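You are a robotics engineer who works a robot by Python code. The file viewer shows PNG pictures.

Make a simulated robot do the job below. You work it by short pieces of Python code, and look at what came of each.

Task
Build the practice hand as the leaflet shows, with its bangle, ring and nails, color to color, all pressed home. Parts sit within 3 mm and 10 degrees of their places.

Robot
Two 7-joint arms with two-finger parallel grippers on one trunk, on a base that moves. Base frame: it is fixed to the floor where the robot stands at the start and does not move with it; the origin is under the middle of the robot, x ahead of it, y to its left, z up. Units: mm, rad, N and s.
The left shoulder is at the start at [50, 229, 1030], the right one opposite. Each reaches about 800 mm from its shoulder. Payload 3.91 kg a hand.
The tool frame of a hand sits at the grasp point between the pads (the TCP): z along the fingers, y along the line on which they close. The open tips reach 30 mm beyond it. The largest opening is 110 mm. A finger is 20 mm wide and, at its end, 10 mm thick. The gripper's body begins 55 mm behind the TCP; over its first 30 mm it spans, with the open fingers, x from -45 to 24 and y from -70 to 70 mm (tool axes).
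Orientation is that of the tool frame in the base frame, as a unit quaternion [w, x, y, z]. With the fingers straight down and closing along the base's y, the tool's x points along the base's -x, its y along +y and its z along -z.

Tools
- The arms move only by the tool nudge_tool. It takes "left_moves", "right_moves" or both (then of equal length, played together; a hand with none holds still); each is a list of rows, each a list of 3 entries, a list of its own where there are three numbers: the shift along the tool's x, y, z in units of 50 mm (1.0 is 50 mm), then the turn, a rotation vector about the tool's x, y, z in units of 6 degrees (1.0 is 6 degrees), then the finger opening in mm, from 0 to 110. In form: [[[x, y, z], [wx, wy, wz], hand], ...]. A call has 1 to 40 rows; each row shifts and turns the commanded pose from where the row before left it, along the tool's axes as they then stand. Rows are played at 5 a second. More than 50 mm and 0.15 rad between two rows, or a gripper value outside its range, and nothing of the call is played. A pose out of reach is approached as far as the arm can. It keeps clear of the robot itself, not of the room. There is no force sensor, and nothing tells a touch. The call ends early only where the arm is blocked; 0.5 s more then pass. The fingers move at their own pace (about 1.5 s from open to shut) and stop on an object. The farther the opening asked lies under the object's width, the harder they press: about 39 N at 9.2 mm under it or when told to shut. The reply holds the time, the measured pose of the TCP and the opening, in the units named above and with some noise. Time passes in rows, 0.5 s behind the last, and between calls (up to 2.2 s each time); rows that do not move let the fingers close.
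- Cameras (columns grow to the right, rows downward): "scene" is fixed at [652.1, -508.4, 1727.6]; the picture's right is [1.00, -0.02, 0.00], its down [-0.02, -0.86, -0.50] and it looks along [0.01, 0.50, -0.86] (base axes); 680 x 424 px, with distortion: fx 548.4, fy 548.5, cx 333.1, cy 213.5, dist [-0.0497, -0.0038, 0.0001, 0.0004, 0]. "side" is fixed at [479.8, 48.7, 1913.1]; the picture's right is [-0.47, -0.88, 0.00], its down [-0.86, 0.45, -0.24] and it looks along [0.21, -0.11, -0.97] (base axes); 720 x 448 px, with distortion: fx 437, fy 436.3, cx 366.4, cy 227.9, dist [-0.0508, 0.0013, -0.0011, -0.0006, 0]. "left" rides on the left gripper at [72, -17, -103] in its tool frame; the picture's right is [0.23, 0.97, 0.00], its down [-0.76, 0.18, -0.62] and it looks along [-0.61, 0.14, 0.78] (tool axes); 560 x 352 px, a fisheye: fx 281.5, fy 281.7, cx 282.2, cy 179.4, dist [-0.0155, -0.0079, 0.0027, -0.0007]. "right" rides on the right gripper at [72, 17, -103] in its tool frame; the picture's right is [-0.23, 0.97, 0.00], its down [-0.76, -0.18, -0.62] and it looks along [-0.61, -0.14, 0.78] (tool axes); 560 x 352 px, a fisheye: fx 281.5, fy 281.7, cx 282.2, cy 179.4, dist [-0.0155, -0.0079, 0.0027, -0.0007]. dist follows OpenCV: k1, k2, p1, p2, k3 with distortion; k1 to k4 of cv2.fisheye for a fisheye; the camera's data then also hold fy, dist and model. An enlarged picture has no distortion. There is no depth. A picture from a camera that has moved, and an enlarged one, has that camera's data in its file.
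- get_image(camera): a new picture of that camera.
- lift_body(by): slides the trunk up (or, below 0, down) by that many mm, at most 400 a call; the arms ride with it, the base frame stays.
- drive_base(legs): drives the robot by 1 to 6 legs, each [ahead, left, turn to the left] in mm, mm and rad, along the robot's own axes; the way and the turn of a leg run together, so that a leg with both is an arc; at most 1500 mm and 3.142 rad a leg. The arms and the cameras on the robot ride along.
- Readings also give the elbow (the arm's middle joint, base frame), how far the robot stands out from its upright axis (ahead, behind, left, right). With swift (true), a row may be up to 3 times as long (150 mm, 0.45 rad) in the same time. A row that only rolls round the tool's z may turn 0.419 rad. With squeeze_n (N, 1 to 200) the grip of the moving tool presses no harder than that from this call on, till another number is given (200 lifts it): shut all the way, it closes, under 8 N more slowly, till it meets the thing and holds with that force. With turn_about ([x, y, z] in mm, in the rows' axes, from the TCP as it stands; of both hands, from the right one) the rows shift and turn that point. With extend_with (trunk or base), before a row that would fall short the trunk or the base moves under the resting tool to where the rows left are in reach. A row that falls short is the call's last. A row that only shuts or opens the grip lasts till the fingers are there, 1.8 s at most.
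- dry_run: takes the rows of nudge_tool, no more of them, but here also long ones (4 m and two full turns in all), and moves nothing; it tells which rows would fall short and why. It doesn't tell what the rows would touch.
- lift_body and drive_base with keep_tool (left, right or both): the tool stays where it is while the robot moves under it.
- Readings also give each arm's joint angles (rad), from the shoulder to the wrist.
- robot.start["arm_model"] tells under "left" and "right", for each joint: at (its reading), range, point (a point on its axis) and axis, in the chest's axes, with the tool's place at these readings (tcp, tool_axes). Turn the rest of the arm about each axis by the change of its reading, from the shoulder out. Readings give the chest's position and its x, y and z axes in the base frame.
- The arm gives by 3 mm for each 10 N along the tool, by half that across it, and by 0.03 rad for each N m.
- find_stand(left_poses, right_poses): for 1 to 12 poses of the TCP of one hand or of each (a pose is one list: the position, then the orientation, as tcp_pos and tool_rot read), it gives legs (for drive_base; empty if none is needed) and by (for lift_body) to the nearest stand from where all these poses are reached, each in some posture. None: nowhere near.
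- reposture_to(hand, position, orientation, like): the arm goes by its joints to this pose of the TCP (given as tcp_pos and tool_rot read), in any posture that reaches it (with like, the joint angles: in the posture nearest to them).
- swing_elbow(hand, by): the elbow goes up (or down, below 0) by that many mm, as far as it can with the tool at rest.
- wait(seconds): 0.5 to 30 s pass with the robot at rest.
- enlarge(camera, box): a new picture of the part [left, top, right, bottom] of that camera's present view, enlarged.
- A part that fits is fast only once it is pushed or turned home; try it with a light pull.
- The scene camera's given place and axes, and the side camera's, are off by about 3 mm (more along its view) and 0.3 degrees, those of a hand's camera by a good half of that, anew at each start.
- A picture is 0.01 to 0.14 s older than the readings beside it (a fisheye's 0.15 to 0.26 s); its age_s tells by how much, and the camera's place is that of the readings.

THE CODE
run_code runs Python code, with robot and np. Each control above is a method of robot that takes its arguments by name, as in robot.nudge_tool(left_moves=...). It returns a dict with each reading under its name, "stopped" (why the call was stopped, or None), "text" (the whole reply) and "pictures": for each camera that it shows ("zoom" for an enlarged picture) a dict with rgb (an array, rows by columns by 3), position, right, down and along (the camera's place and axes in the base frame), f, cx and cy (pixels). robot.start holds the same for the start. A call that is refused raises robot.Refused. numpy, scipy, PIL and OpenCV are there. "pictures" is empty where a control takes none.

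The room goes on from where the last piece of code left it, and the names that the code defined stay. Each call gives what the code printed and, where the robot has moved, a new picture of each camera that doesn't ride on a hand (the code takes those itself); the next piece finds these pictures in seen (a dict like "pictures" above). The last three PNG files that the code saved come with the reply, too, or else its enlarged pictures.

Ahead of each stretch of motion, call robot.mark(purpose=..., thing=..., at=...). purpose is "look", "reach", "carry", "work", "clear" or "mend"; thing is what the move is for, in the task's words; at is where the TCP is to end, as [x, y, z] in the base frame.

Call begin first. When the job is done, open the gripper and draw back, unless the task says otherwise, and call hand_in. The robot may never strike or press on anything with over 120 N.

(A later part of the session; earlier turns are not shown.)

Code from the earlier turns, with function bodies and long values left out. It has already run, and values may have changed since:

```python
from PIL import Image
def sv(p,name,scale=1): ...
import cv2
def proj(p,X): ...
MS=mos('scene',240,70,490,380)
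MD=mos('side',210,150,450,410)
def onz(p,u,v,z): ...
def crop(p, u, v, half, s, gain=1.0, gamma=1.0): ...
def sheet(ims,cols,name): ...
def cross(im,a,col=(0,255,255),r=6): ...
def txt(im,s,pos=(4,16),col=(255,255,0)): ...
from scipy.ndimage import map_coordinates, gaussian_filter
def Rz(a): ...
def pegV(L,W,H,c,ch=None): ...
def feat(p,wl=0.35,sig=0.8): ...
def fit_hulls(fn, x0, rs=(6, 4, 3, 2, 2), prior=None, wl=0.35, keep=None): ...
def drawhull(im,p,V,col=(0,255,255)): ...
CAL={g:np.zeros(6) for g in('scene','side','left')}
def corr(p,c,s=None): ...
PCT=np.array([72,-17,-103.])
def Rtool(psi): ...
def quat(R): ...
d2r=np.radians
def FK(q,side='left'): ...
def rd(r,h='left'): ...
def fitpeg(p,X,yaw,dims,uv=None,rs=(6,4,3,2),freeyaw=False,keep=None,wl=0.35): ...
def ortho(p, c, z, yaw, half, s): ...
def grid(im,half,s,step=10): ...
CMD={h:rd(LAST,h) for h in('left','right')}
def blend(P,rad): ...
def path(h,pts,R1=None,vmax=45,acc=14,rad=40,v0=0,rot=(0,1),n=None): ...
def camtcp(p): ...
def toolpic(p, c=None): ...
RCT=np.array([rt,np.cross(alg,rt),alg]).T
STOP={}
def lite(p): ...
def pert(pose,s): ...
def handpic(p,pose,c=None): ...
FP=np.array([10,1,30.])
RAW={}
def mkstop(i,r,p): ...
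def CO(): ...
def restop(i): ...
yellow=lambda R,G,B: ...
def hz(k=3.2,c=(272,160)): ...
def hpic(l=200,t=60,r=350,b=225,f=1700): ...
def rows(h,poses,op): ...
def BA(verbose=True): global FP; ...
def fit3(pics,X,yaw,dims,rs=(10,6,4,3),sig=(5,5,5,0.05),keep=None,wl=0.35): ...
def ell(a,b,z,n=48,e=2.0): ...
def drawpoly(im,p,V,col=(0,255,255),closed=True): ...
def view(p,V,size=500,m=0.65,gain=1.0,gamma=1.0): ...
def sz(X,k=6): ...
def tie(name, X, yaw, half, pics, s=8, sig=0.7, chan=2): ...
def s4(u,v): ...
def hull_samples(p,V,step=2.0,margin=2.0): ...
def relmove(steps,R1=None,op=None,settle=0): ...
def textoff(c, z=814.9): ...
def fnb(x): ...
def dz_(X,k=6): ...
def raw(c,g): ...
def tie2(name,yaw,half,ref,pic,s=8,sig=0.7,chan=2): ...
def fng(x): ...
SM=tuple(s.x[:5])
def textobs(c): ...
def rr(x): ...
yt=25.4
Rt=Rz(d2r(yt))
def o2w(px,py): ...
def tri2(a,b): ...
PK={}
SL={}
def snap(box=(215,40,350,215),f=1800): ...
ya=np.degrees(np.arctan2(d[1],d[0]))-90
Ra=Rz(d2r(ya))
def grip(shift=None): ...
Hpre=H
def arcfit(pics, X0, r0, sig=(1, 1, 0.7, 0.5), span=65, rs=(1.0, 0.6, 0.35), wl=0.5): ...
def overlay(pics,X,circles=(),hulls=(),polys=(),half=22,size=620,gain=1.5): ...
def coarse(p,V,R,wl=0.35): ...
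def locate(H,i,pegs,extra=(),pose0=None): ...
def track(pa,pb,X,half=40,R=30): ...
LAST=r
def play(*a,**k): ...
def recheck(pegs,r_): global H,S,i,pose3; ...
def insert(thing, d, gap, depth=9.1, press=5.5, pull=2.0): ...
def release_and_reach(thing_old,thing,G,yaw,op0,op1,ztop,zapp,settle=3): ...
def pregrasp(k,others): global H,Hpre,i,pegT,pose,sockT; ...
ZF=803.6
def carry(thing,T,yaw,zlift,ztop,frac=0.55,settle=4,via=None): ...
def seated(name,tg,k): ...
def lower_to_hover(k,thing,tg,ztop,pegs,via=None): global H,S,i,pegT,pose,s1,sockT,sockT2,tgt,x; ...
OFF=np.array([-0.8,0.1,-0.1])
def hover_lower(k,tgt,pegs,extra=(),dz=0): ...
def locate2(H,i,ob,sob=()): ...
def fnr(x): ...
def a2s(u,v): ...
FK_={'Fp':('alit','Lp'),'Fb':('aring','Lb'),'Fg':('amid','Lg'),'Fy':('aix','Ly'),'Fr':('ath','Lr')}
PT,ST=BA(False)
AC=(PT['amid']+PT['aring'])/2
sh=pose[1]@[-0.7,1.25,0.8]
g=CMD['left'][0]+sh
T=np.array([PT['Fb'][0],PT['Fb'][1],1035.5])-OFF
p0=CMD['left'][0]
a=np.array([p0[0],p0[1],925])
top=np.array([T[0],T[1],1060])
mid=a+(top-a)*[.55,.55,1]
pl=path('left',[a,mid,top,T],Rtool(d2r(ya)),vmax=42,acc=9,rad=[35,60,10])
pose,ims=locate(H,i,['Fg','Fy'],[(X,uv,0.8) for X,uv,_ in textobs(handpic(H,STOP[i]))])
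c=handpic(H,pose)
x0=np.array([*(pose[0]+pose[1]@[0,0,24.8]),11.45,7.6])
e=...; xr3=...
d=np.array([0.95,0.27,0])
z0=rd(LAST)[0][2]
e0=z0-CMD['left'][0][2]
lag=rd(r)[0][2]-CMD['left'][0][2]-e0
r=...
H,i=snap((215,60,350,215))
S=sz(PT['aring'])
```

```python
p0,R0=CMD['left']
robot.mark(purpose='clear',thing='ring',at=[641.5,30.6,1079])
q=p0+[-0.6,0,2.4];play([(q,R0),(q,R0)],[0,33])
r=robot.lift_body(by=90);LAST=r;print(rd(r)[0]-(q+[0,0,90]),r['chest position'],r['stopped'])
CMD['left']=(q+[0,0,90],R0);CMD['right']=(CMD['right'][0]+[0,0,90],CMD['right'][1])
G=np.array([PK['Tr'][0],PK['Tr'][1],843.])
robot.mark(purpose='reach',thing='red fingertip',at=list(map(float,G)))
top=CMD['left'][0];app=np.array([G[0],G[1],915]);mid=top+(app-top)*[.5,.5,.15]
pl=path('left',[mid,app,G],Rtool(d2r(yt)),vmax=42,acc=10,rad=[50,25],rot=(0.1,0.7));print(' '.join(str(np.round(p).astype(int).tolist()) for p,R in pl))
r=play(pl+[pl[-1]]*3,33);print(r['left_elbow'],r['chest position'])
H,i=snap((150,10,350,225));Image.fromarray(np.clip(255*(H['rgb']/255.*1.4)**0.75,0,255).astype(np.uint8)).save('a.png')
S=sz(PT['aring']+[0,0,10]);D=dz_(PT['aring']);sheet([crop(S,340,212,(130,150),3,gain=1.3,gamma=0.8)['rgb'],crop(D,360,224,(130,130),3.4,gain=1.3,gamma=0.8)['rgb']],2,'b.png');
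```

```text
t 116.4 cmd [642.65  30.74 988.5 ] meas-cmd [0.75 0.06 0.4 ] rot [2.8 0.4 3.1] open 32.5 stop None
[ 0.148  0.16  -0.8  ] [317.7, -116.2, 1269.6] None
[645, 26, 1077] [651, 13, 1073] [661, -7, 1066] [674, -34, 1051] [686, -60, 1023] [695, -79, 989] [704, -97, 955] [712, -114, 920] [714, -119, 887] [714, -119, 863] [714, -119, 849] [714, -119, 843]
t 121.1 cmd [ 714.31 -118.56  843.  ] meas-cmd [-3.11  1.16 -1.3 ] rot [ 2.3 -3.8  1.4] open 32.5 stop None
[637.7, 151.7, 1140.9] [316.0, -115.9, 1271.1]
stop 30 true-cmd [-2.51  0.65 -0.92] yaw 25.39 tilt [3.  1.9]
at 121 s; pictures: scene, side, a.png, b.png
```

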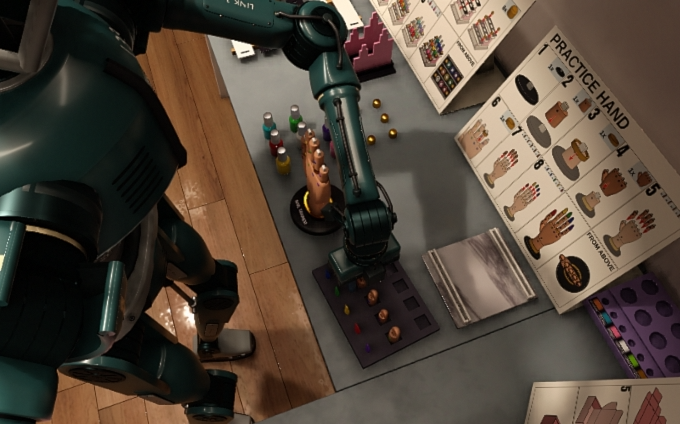

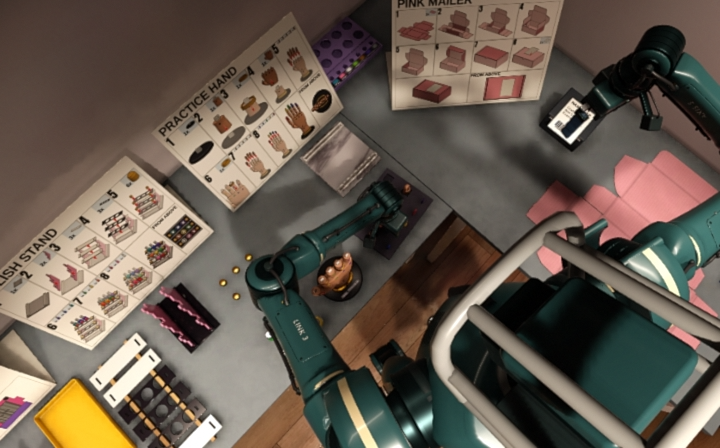

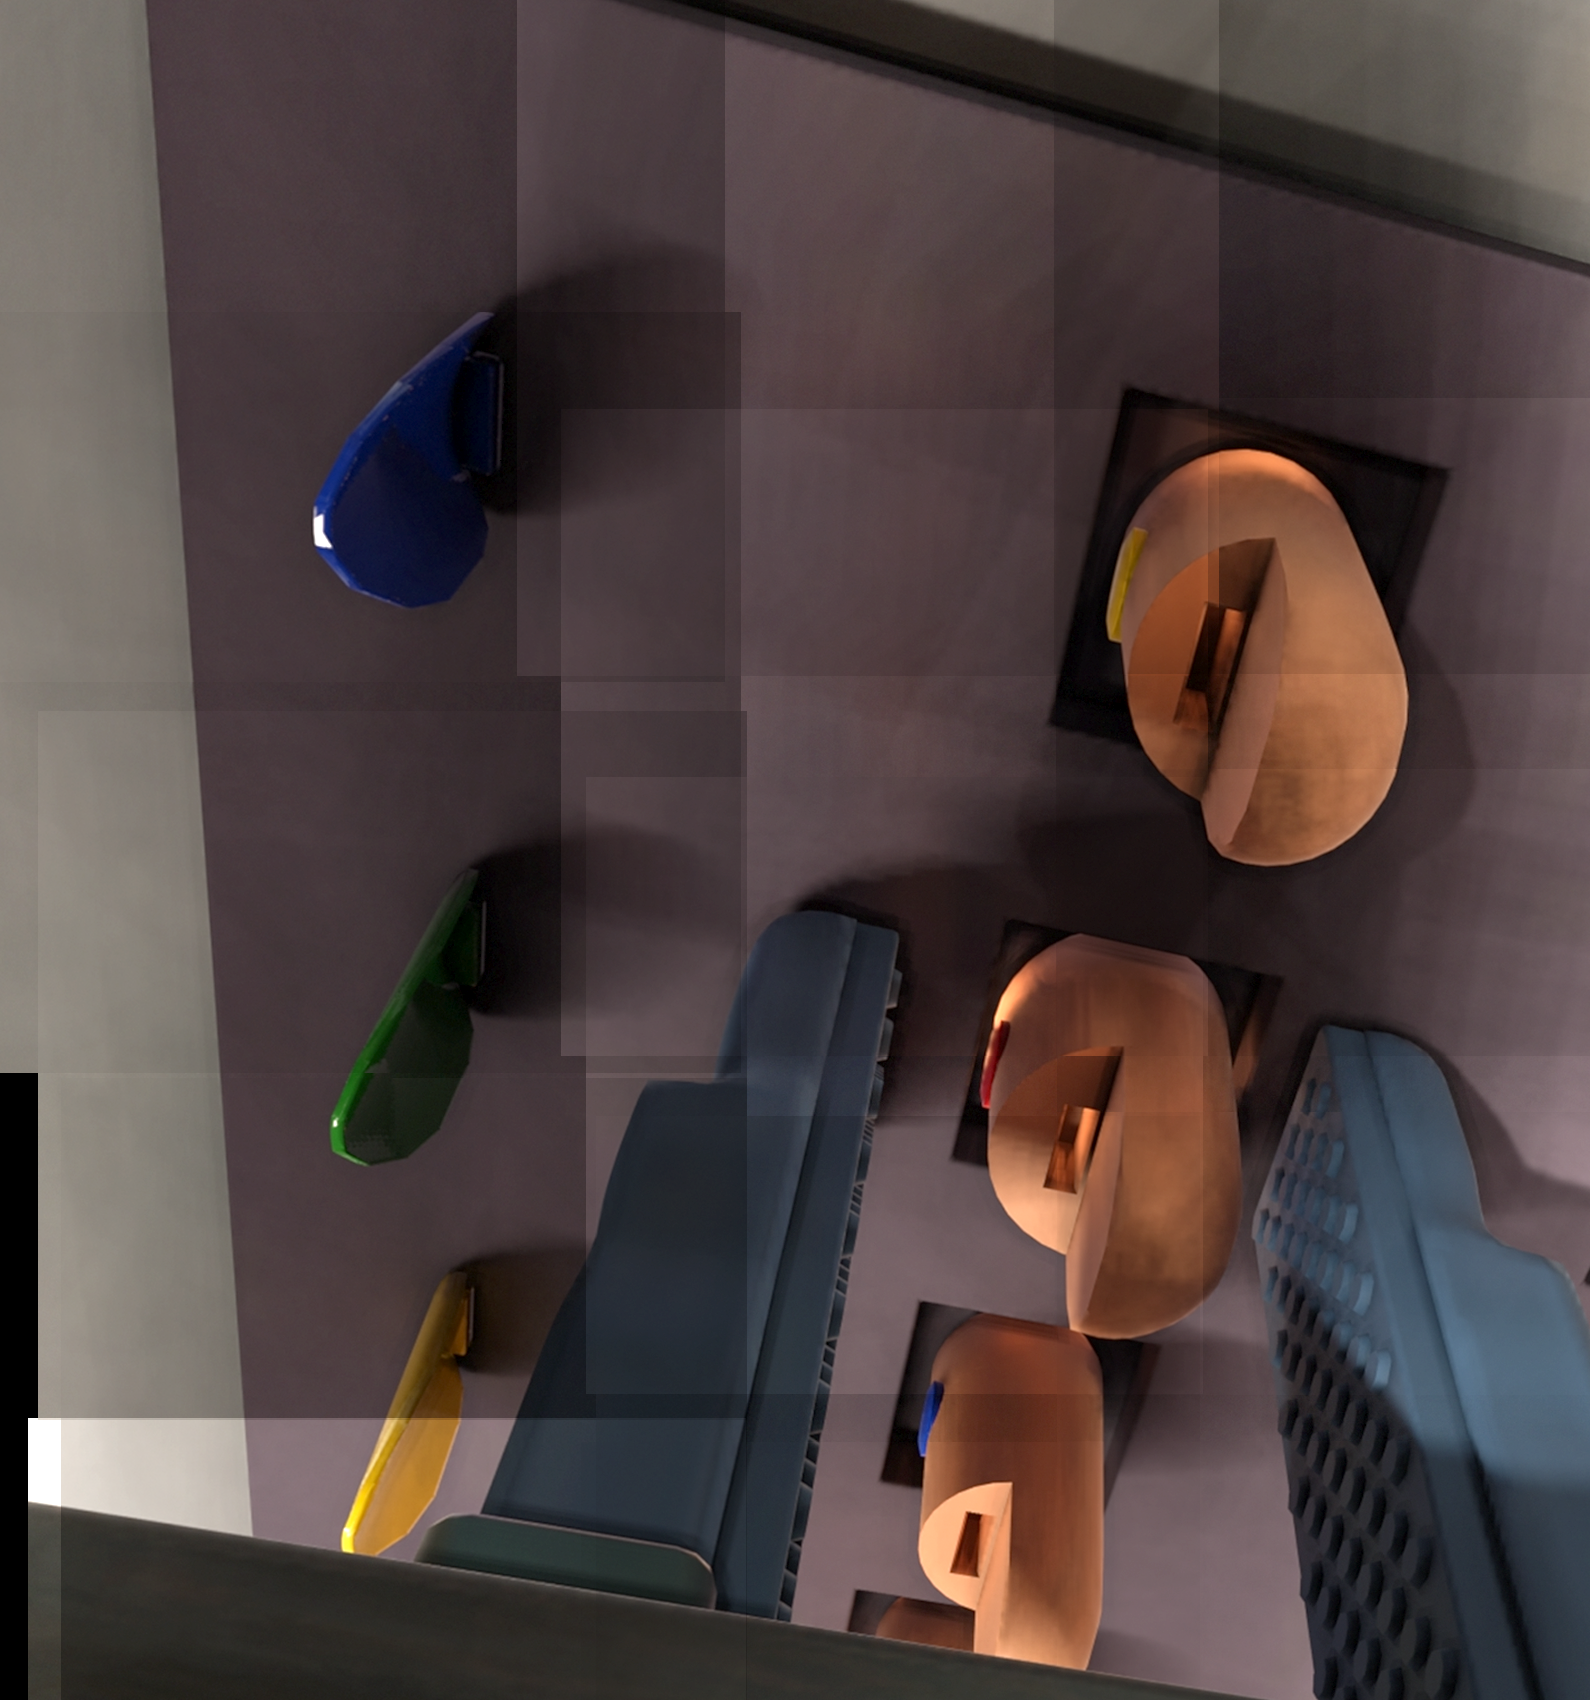

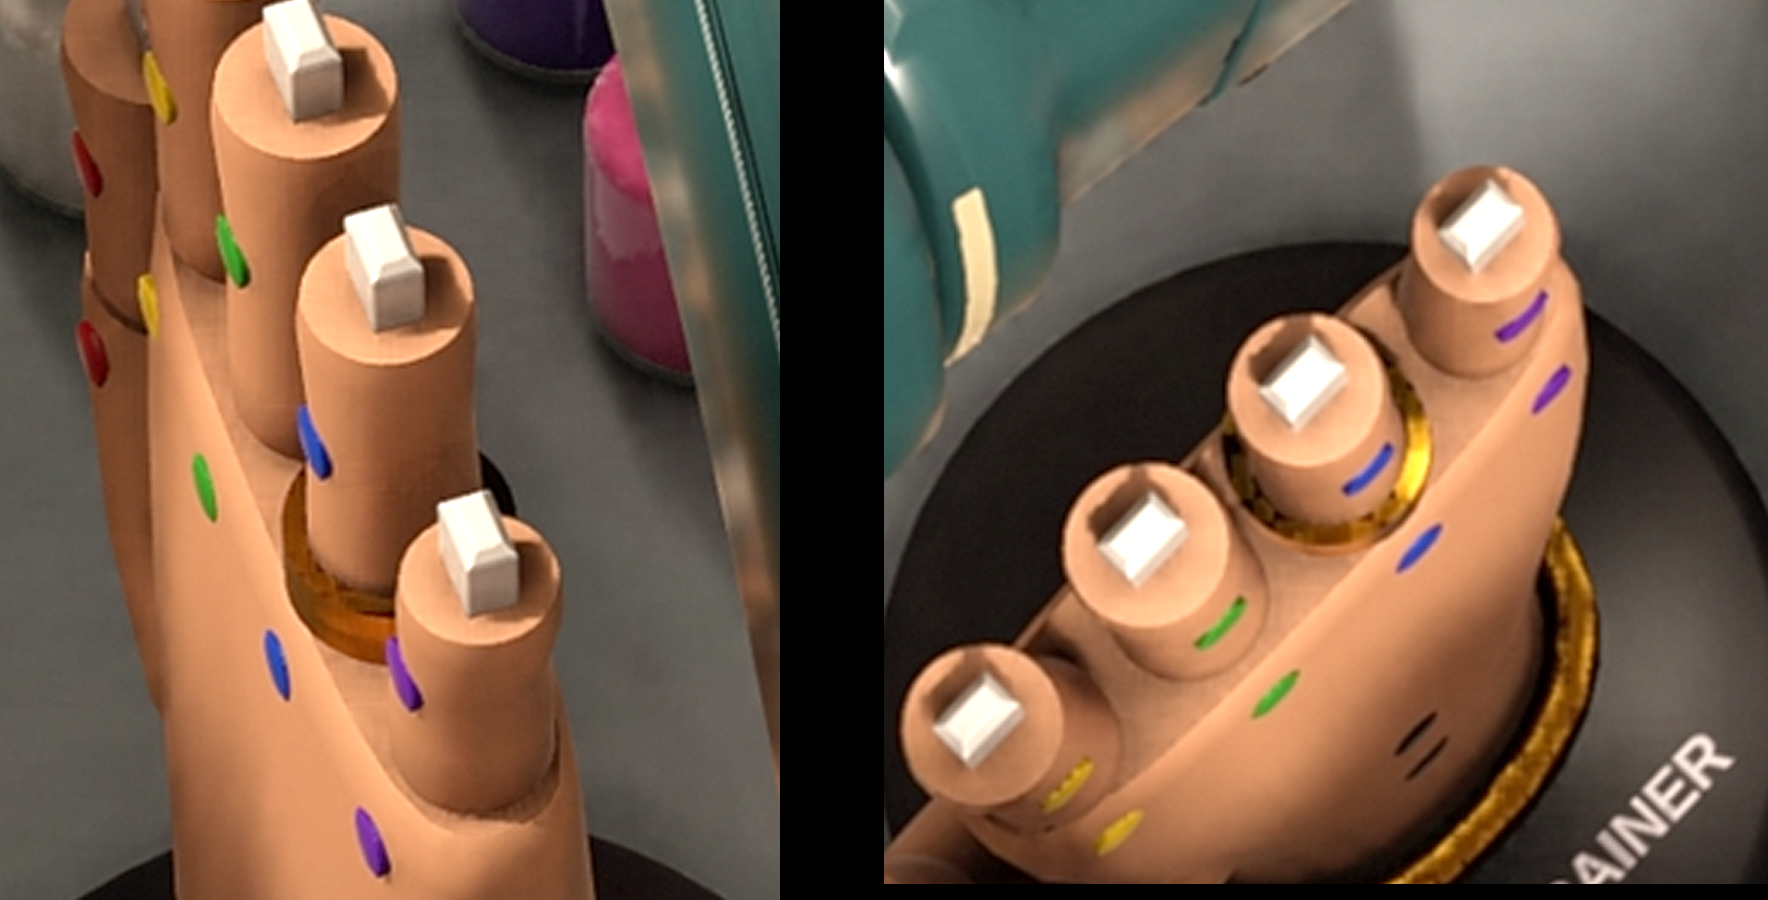

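```python
Hkeep=(H,i)
def armpts(r):
    q=np.array(r['left_joint angles']);P,R,pts=FK(q);A=np.array(r['chest axes']).T;return pts@A.T+np.array(r['chest position'])
pts=armpts(LAST);print(pts,LAST['left_elbow'])
E,Wr=pts[3],pts[5];ims=[]
for p in(dz_((E+Wr)/2,k=2.6),sz((E+Wr)/2,k=1.6)):
    q=crop(p,p['rgb'].shape[1]/2,p['rgb'].shape[0]/2,(210,210),2.2,gain=1.5,gamma=0.7);im=q['rgb'].copy()
    for t in np.linspace(0,1,7):
        X=E+(Wr-E)*t;uv=proj(q,X);rr_=40*q['f']/((X-q['position'])@q['along']);cv2.circle(im,tuple(int(v) for v in uv),int(rr_),(255,255,0),1)
    ims.append(im)
sheet(ims,2,'a.png');
```

```text
[[ 359.924   50.42  1271.116]
 [ 357.561  114.775 1271.123]
 [ 441.182  131.26  1233.954]
 [ 637.56   150.69  1141.451]
 [ 673.211   68.485 1101.662]
 [ 711.458 -119.424 1032.034]
 [ 711.516 -119.294  977.034]] [637.7, 151.7, 1140.9]
at 121 s; pictures: a.png
```

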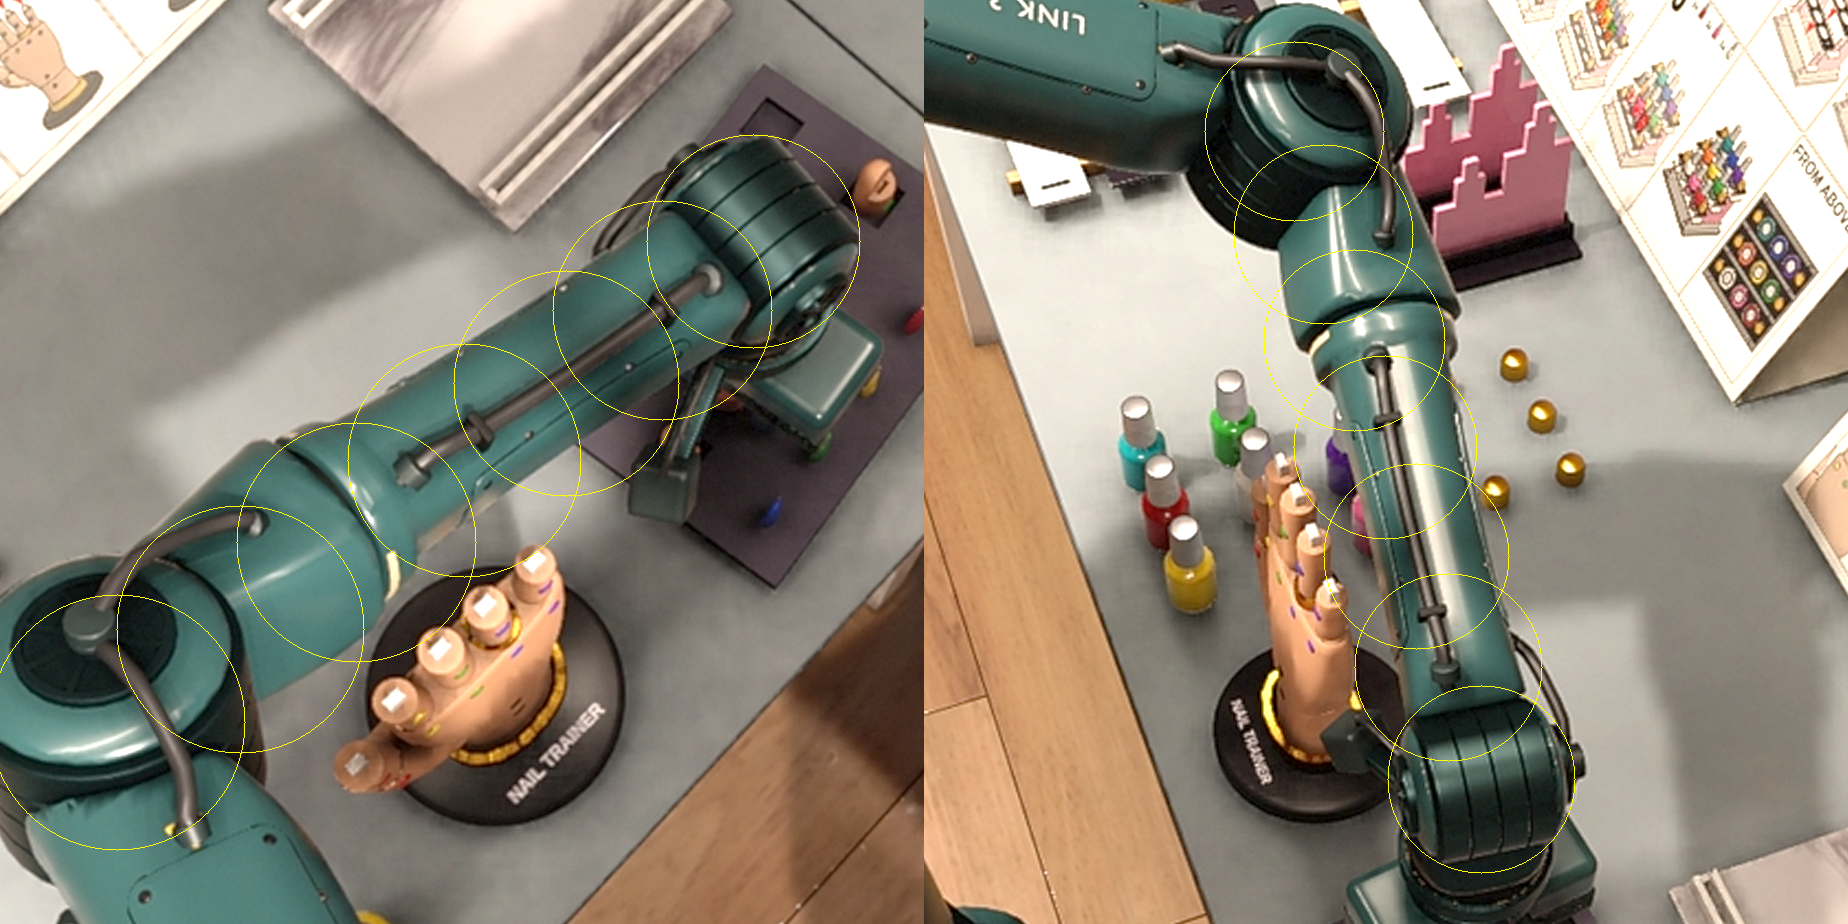

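```python
H,i=Hkeep;c=handpic(H,STOP[i]);H30=H
def slotV(L=7.6,W=2.6): return np.array([[-W/2,-L/2,0],[W/2,-L/2,0],[W/2,L/2,0],[-W/2,L/2,0]])
cS=corr(MS,CAL['scene']);cD=corr(MD,CAL['side'])
def fitpoly(pics,X,yaw,V0,sig=(1.5,1.5,0.01,0.02),rs=(10,6,4,3),wl=0.7,keep=None):
    x0=np.array([*X,d2r(yaw)]);fn=lambda x:[(p,V0@Rz(x[3]).T+x[:3]) for p in pics]
    x,e=fit_hulls(fn,x0,rs=rs,prior=lambda x:(x-x0)/np.array(sig),wl=wl,keep=keep);return x[:3],np.degrees(x[3]),e
ims=[]
for k in SL:
    X,y,e=fitpoly([cS,cD],SL[k],yt,slotV(7.5,2.4),sig=(1,1,1,0.005),rs=(2,2,1.5));print(k,X,X-SL[k],Rt.T@(X-PK[k]),round(e,2))
    ims+=overlay([cS,cD],X,polys=[slotV(7.5,2.4)@Rt.T+X],half=9,size=300)
sheet(ims,6,'a.png')
ims=[]
for k,cs in(('Ty',[(1206,602),(1249,610),(1218,728),(1173,721)]),('Tr',[(1066,1105),(1099,1109),(1076,1193),(1043,1188)]),('Tb',[(968,1512),(993,1515),(976,1576),(950,1572)])):
    P=np.array([Rt.T@(onz(c,u,v,SL[k][2])-PK[k]) for u,v in cs]);print(k,P[:,:2].tolist(),P.mean(0))
    ims+=overlay([c],SL[k],polys=[slotV(7.5,2.4)@Rt.T+SL[k]],half=12,size=600)
sheet(ims,3,'b.png');
```

```text
Ty [694.994 -85.303 827.087] [ 0.078  0.193 -0.026] [-3.187  0.248 17.25 ] 0.43
Tr [ 711.289 -119.779  823.721] [ 0.097  0.174 -0.016] [-3.251  0.19  13.863] 0.46
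Tb [ 727.527 -153.995  828.706] [ 0.004  0.381 -0.034] [-3.234  0.356 18.707] 0.5
Tp [ 743.818 -188.468  824.809] [ 0.035  0.293 -0.081] [-3.3    0.295 14.787] 0.49
Tg [ 760.119 -222.829  830.338] [ 0.052  0.33  -0.098] [-3.264  0.314 20.049] 0.47
Ty [[-4.5296161840111235, 5.759314384159248], [-1.8356152073081498, 5.9129954563522995], [-1.697954487953049, -1.4263606476821233], [-4.608588338232976, -1.6551136150799892]] [-3.168  2.148 17.276]
Tr [[-4.510423622656635, 5.847840283243658], [-2.0058651282983404, 6.07855690268448], [-1.980838217087534, -1.609337873927686], [-4.59129272689674, -1.7448763133627385]] [-3.272  2.143 13.879]
Tb [[-4.329958465077478, 5.880938000051819], [-2.1644999179132505, 6.021814024082383], [-2.1528167048121767, -1.5331482842676827], [-4.491546982401665, -1.5646585512573563]] [-3.285  2.201 18.741]
at 121 s; pictures: a.png, b.png
```

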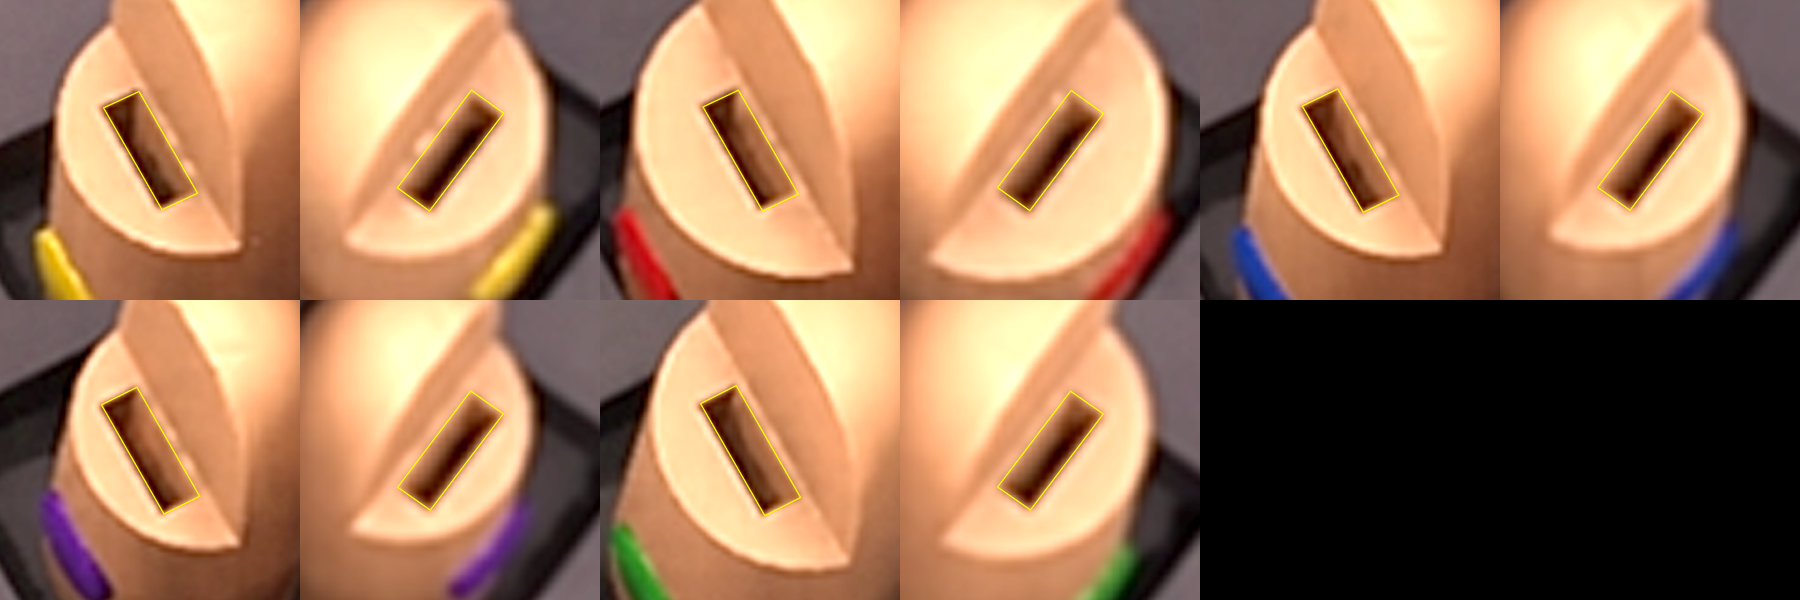

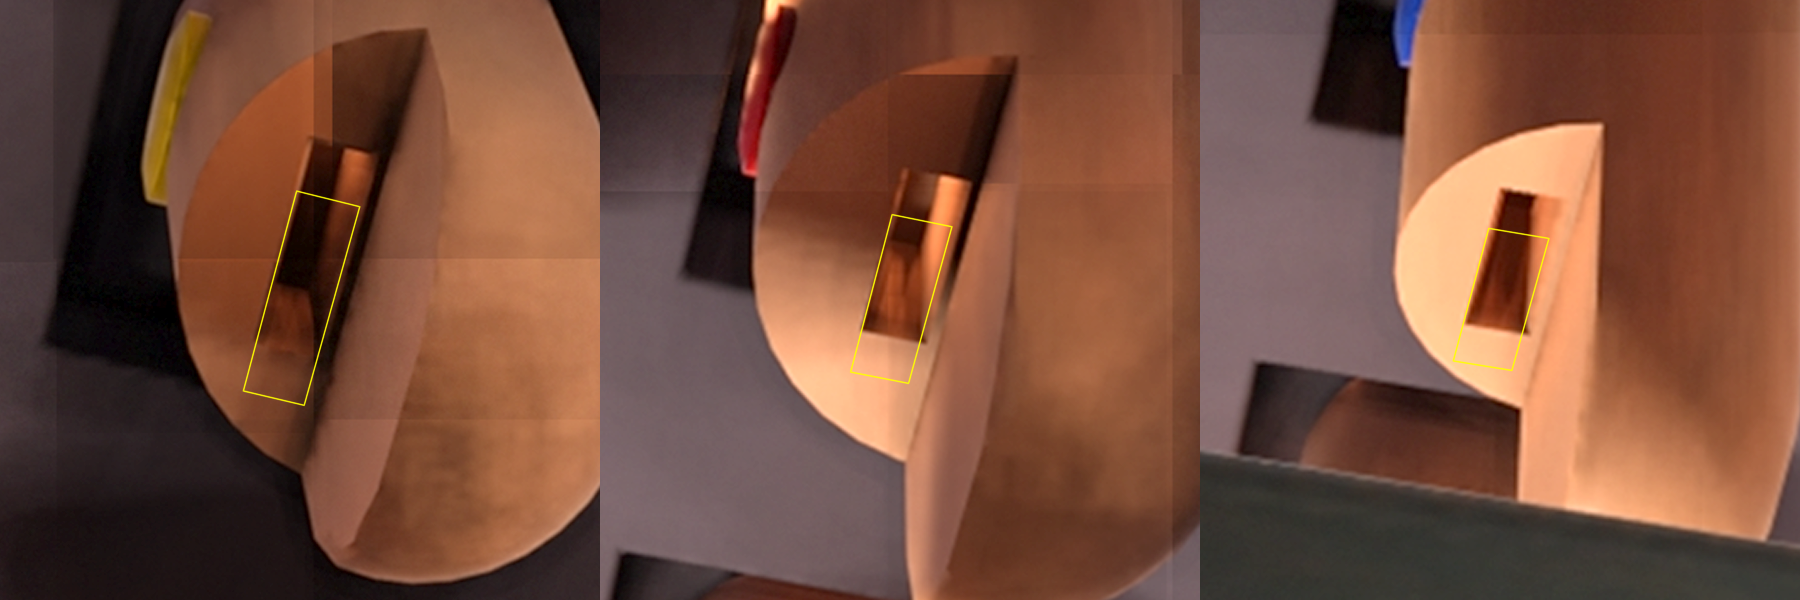

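```python
def mosaic(tiles,f,u0,v0,W,H):
    ref=dict(tiles[0]); ref.update(f=f,cx=u0,cy=v0);ws=[];as_=[]
    for t in tiles:
        s=f/t['f'];M=np.array([[s,0,u0-s*t['cx']],[0,s,v0-s*t['cy']]]);im=np.asarray(t['rgb']).astype(np.float32)
        m=np.zeros(im.shape[:2],np.uint8);m[3:-3,3:-3]=1;m*=(im.sum(2)>0).astype(np.uint8)
        w=cv2.distanceTransform(m,cv2.DIST_L2,3)**2
        as_.append(cv2.warpAffine(im,M,(W,H),flags=cv2.INTER_CUBIC));ws.append(cv2.warpAffine(w,M,(W,H)))
    acc=sum(a*w[...,None] for a,w in zip(as_,ws));wt=sum(ws)
    ref['rgb']=np.clip(acc/np.maximum(wt,1e-6)[...,None],0,255).astype(np.uint8);return ref
for k in SL:
    SL[k]=fitpoly([cS,cD],SL[k],yt,slotV(7.5,2.4),sig=(1,1,1,0.005),rs=(2,2,1.5))[0]
S=sz(SL['Tp']);print('tray in scene',track(cS,S,SL['Tg'],(40,40),R=14),track(cS,S,PK['Ly']+[14,-10,0],(25,25),R=14))
S=sz(SL['Tr']+[0,0,20]);q=crop(S,340,212,(150,150),3,gain=1.6,gamma=0.7);im=q['rgb'].copy()
for sy in(-1,1): cross(im,proj(q,STOP[i][0]+STOP[i][1]@[-FP[0],sy*(32.5/2+FP[1]),FP[2]]))
Image.fromarray(im).save('a.png');print(RAW[i][0],RAW[i][2],CMD['left'][0])
```

```text
tray in scene (array([0.253, 0.157]), np.float32(0.93175375)) (array([-0.53 , -0.645]), np.float32(0.7904819))
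[ 711.2 -117.4  841.7] [ 712.275 -118.149  842.627] [ 714.307 -118.556  843.   ]
at 121 s; pictures: a.png
```

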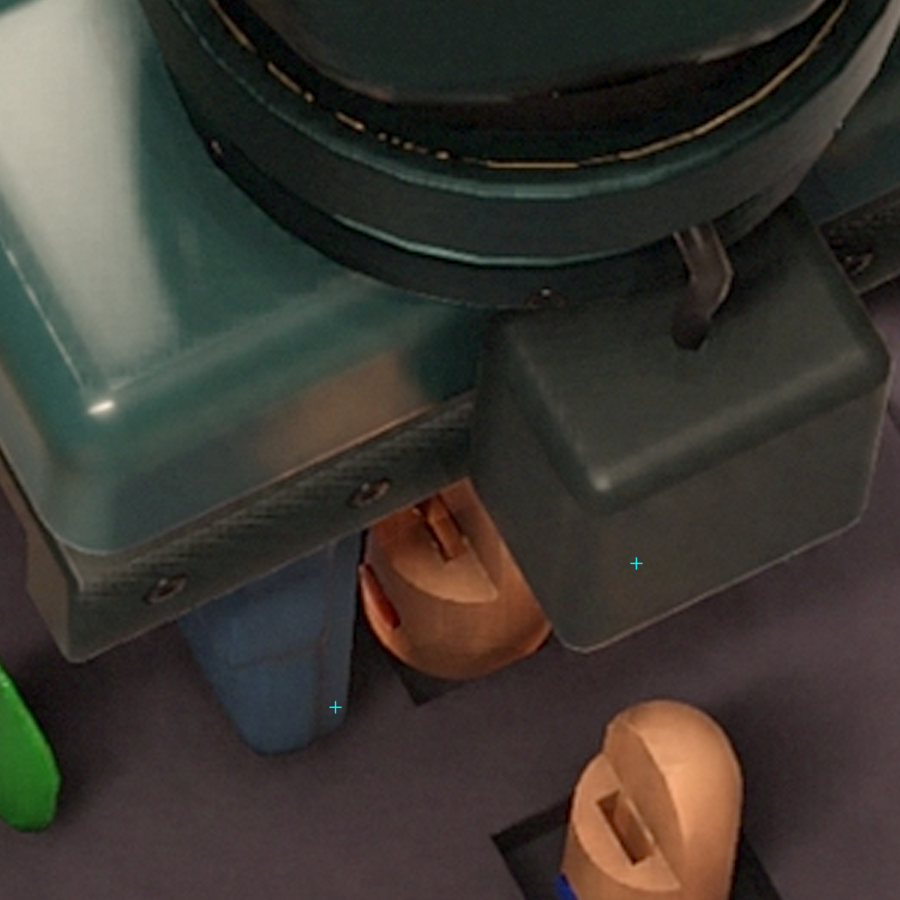

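```python
def coarse2(p,V,R,wl=0.8):
    F=feat(p,wl);S_=hull_samples(p,V,step=3);a=S_[:,0].astype(int);b=S_[:,1].astype(int);t=S_[:,2:3];n=S_[:,3:5]
    uv=proj(p,V[a]*(1-t)+V[b]*t);g=np.arange(-R,R+.1,1.0);du,dv=np.meshgrid(g,g);D=np.stack([du.ravel(),dv.ravel()],-1)
    smp=lambda pts:np.stack([map_coordinates(F[...,j],[pts[...,1],pts[...,0]],order=1,mode='nearest') for j in range(3)],-1)
    P=uv[None]+D[:,None];e=np.sqrt(np.clip(np.linalg.norm(smp(P+2*n)-smp(P-2*n),axis=2),0,0.3))
    sc=np.mean([e[:,a==j].mean(1) for j in np.unique(a)],0);return D[sc.argmax()]
def slotobs(c,X,yaw,R=40):
    V0=slotV(7.55,2.55);V=V0@Rz(d2r(yaw)).T+X;d0=coarse2(c,V,R)
    X1=onz(c,*(proj(c,X)+d0),X[2]);X2,y,e=fitpoly([c],X1,yaw,V0,rs=(4,3,2),sig=(1,1,0.01,0.03))
    return X2,y,overlay([c],X2,polys=[V0@Rz(d2r(y)).T+X2],half=11,size=400)[0]
def pregrasp_tip(k,others,yaw=None):
    global H,i,pose,slotT,Hpre
    c=handpic(H,STOP[i]);ob=[];ims=[]
    for kk in [k]+others:
        X2,y,im=slotobs(c,SL[kk],yt);ob.append((SL[kk],proj(c,X2),1.2));ims.append(im);txt(im,'%s yaw %.1f'%(kk,y))
    pose=locate2(H,i,ob);slotT=pose[1].T@(SL[k]-pose[0]);axT=pose[1].T@(SL[k]+Rt@[3.25,0,0]-pose[0]);print('axis in tool',np.round(axT,2),'true-cmd',np.round(pose[0]-CMD['left'][0],2));Hpre=H
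    sheet(ims,3,'a.png');return axT
H=hpic(215,40,350,225,1800)
axT=pregrasp_tip('Tr',['Ty','Tb'])
# camera housing in tool axes: check against the two fixed views
def box(x0,x1,y0,y1,z0,z1): return np.array([[x,y,z] for x in(x0,x1) for y in(y0,y1) for z in(z0,z1)],float)
CAMBOX=box(-16,16,-16,16,-30,3)@RCT.T+PCT
ims=[]
for p in(dz_(pose[0]+pose[1]@PCT),sz(pose[0]+pose[1]@PCT)):
    V=CAMBOX@pose[1].T+pose[0];q=view(p,V,600,1.3,gain=1.8,gamma=0.7);im=q['rgb'].copy();drawhull(im,q,V);ims.append(im)
sheet(ims,2,'b.png');print(CAMBOX.min(0),CAMBOX.max(0))
```

```text
hand fix [ 0.6  -1.53  0.32  0.37  0.22 -0.43] res [-0.4  1.5  0.2 -0.2  0.1 -1. ]
axis in tool [ 0.16  2.04 18.69] true-cmd [-1.91 -0.88 -0.6 ]
[  54.324  -39.743 -136.434] [106.048   1.877 -90.685]
at 121 s; pictures: a.png, b.png
```

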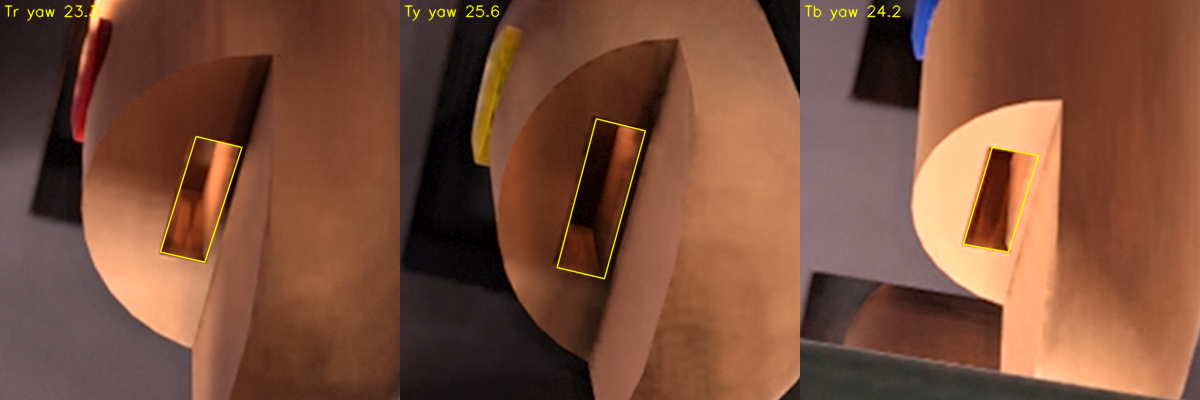

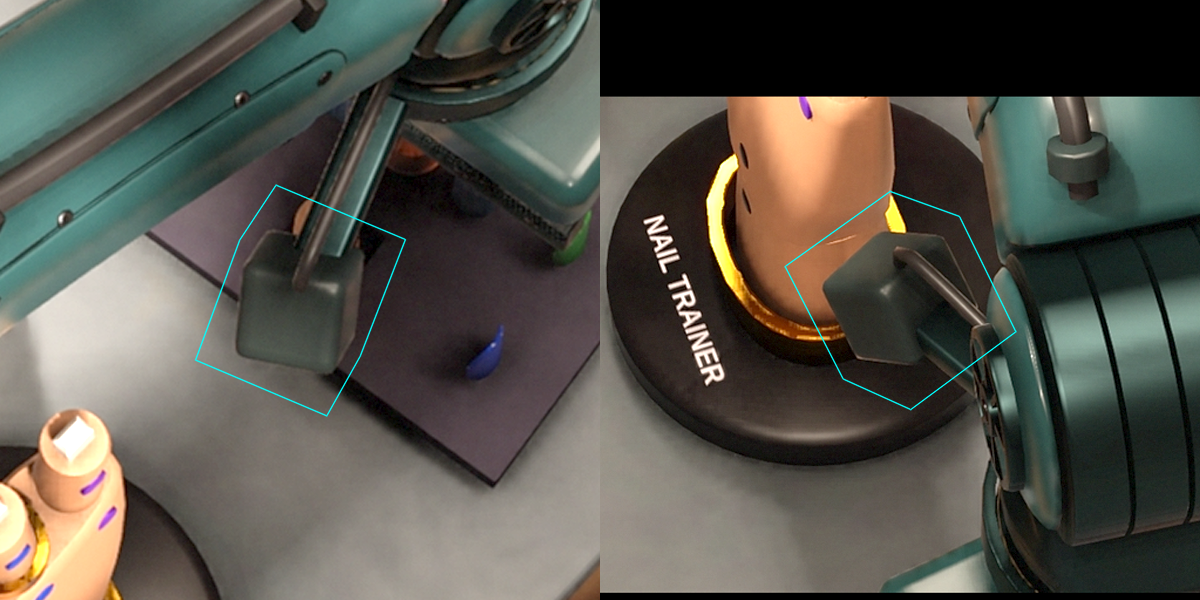

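```python
CAMBOX=box(-13,13,-13,13,-27,1)@RCT.T+PCT
def cloud(x0,x1,y0,y1,z0,z1,st=8):
    g=[np.linspace(a,b,max(2,int(np.ceil((b-a)/st))+1)) for a,b in((x0,x1),(y0,y1),(z0,z1))];return np.stack(np.meshgrid(*g),-1).reshape(-1,3)
GCAM=np.vstack([cloud(-13,13,-13,13,-27,1)@RCT.T+PCT,np.linspace([30,-7,-125],[75,-17,-115],6)])
GBODY=np.vstack([cloud(-45,24,-70,70,-95,-55),np.array([[50*np.cos(a),50*np.sin(a),z] for a in np.arange(0,6.28,.3) for z in range(-235,-94,14)])])
TOP={n:PT[n][2] for n in FK_}
def model():
    sp=[(AC+Ra@[0,y,0]+[0,0,z-AC[2]],14) for y in np.linspace(-31,31,9) for z in np.linspace(880,944,7)]+[(np.array([AC[0],AC[1],z]),30) for z in(830,850,870)]
    for n,(a_,k) in FK_.items():
        r_=10.5 if n=='Fr' else 9
        for z in np.arange(TOP[n]-r_*.6,PT[a_][2]-30,-5): sp.append((np.array([*(PT[n][:2] if z>PT[n][2]-20 else PT[a_][:2]),z]),r_))
    return np.array([s[0] for s in sp]),np.array([s[1] for s in sp])
SWIV=[None]
def swivel(r):
    p=armpts(r);s,e,w=p[1],p[3],p[5];a=(w-s)/np.linalg.norm(w-s);lat=np.cross([0,0,1],a);lat/=np.linalg.norm(lat);up=np.cross(a,lat);return np.arctan2((e-s)@up,(e-s)@lat)
def elbow(w,s,sw):
    d=np.linalg.norm(w-s);a=(w-s)/d;l1,l2=311,301;t=(l1*l1-l2*l2+d*d)/(2*d);h=np.sqrt(max(l1*l1-t*t,0));lat=np.cross([0,0,1],a);lat/=np.linalg.norm(lat);up=np.cross(a,lat)
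    return s+a*t+h*(np.cos(sw)*lat+np.sin(sw)*up)
def clearance(pl,op,held=0,sw=None):
    Cc,rr_=model();sw=swivel(LAST) if sw is None else sw;s=armpts(LAST)[1];out={}
    GF=np.vstack([cloud(-10,10,op/2,op/2+10,15,30,4),cloud(-10,10,-op/2-10,-op/2,15,30,4),cloud(-10,10,op/2,op/2+20,-55,15,5),cloud(-10,10,-op/2-20,-op/2,-55,15,5)])
    seq=[CMD['left']]+pl;fine=[(a[0]+(b[0]-a[0])*t,b[1]) for a,b in zip(seq,seq[1:]) for t in(.25,.5,.75,1)]
    for p,R in fine:
        w=p+R@[0,0,-190];e=elbow(w,s,sw)
        parts={'camera':(GCAM@R.T+p,0),'body':(GBODY@R.T+p,0),'fingers':(GF@R.T+p,0),'forearm':(np.linspace(e,w,30),36),'upper':(np.linspace(s,e,30),45),'elbow':(np.linspace(e-[0,0,15],e+[0,0,15],3),55)}
        if held: parts['held']=(np.linspace([0,0,10],[0,0,held-6],8)@R.T+p,7)
        for k_,(P,r0) in parts.items():
            d=(np.linalg.norm(P[:,None]-Cc[None],axis=2)-rr_).min()-r0
            if d<out.get(k_,(1e9,))[0]: out[k_]=(round(float(d)),np.round(p).astype(int).tolist())
    print('clearance',out);return out
print('swivel',np.degrees(swivel(LAST)))
def carrypath(T,yaw,zlift,ztop,frac=0.5,via=None,p0=None):
    p0=CMD['left'][0];a=np.array([p0[0],p0[1],zlift]);top=np.array([T[0],T[1],ztop]) if via is None else np.array(via);mid=a+(top-a)*np.array([frac,frac,1])
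    return path('left',[a,mid,top,T],Rtool(d2r(yaw)),vmax=42,acc=9,rad=[35,50,12],rot=(0.3,0.8))
TL={k:SL[k][2]-ZF for k in SL};print(TL)
k='Tr';tgt='Fr';sockT=np.array([axT[0],0,axT[2]+TL[k]]);R1=Rtool(d2r(ya));T=PT[tgt]+[0,0,4]-R1@sockT-OFF
pl=carrypath(T,ya,985,1064,0.4,via=T+Ra@[0,8,0]+[0,0,1064-T[2]]);print(T);clearance(pl,19,39);
```

```text
swivel -2.5112771437645867
{'Ty': np.float64(23.486646941030585), 'Tr': np.float64(20.12105615165899), 'Tb': np.float64(25.106247849550527), 'Tp': np.float64(21.209084430783037), 'Tg': np.float64(26.738187077898033)}
[ 619.377  100.67  1002.177]
clearance {'camera': (31, [714, -119, 879]), 'body': (42, [619, 101, 1002]), 'fingers': (9, [619, 101, 1005]), 'forearm': (47, [714, -119, 844]), 'upper': (107, [714, -119, 844]), 'elbow': (84, [714, -119, 844]), 'held': (-1, [619, 101, 1002])}
at 121 s; pictures: none, as the robot has not moved
```

```python
def tip_to_hover(k,thing,tg,ztop,zlift=985,frac=0.4,side=0,dyaw=0,gap=4):
    global tgt,sockT,H,i,S
    tgt=tg;sh=pose[1]@[0,axT[1],0] if abs(axT[1])>0.6 else None;z0=rd(LAST)[0][2]
    grip(sh);dz=rd(LAST)[0][2]-z0 if sh is not None else 0
    sockT=np.array([axT[0],0,axT[2]+TL[k]+0.7*dz]);R1=Rtool(d2r(ya+dyaw));T=PT[tgt]+[0,0,gap]-R1@sockT-OFF
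    pl=carrypath(T,ya+dyaw,zlift,ztop,frac,via=T+Ra@[0,side,0]+[0,0,ztop-T[2]]);o=clearance(pl[:-3],LAST['left_opening'],sockT[2])
    assert min(o[k_][0] for k_ in('camera','body','forearm','elbow','upper'))>10 and o['held'][0]>0 and o['fingers'][0]>0
    robot.mark(purpose='carry',thing=thing,at=list(map(float,T)));play(pl+[pl[-1]]*4,0)
    H,i=snap((200,10,350,215));S=sz(PT[tgt]+[0,0,10])
    sheet([cv2.resize(H['rgb'],None,fx=.75,fy=.75),crop(S,340,212,(110,150),3.8,gain=1.4,gamma=0.8)['rgb']],2,'b.png')
tip_to_hover('Tr','red fingertip','Fr',1064,side=8)
```

```text
t 122.3 cmd [ 716.15 -117.68  843.01] meas-cmd [-1.75 -0.92 -0.41] rot [ 2.3 -3.8  1.4] open 18.2 stop None
clearance {'camera': (30, [716, -118, 867]), 'body': (82, [716, -118, 899]), 'fingers': (17, [618, 106, 1043]), 'forearm': (47, [716, -118, 844]), 'upper': (107, [716, -118, 844]), 'elbow': (84, [716, -118, 844]), 'held': (9, [638, 59, 1064])}
t 126.4 cmd [ 619.38  100.67 1002.81] meas-cmd [-1.48  0.23  0.69] rot [1.2 1.6 0.4] open 18.2 stop None
stop 31 true-cmd [-1.88  0.7   0.85] yaw 18.27 tilt [-1.6  1.1]
at 126 s; pictures: scene, side, b.png
```

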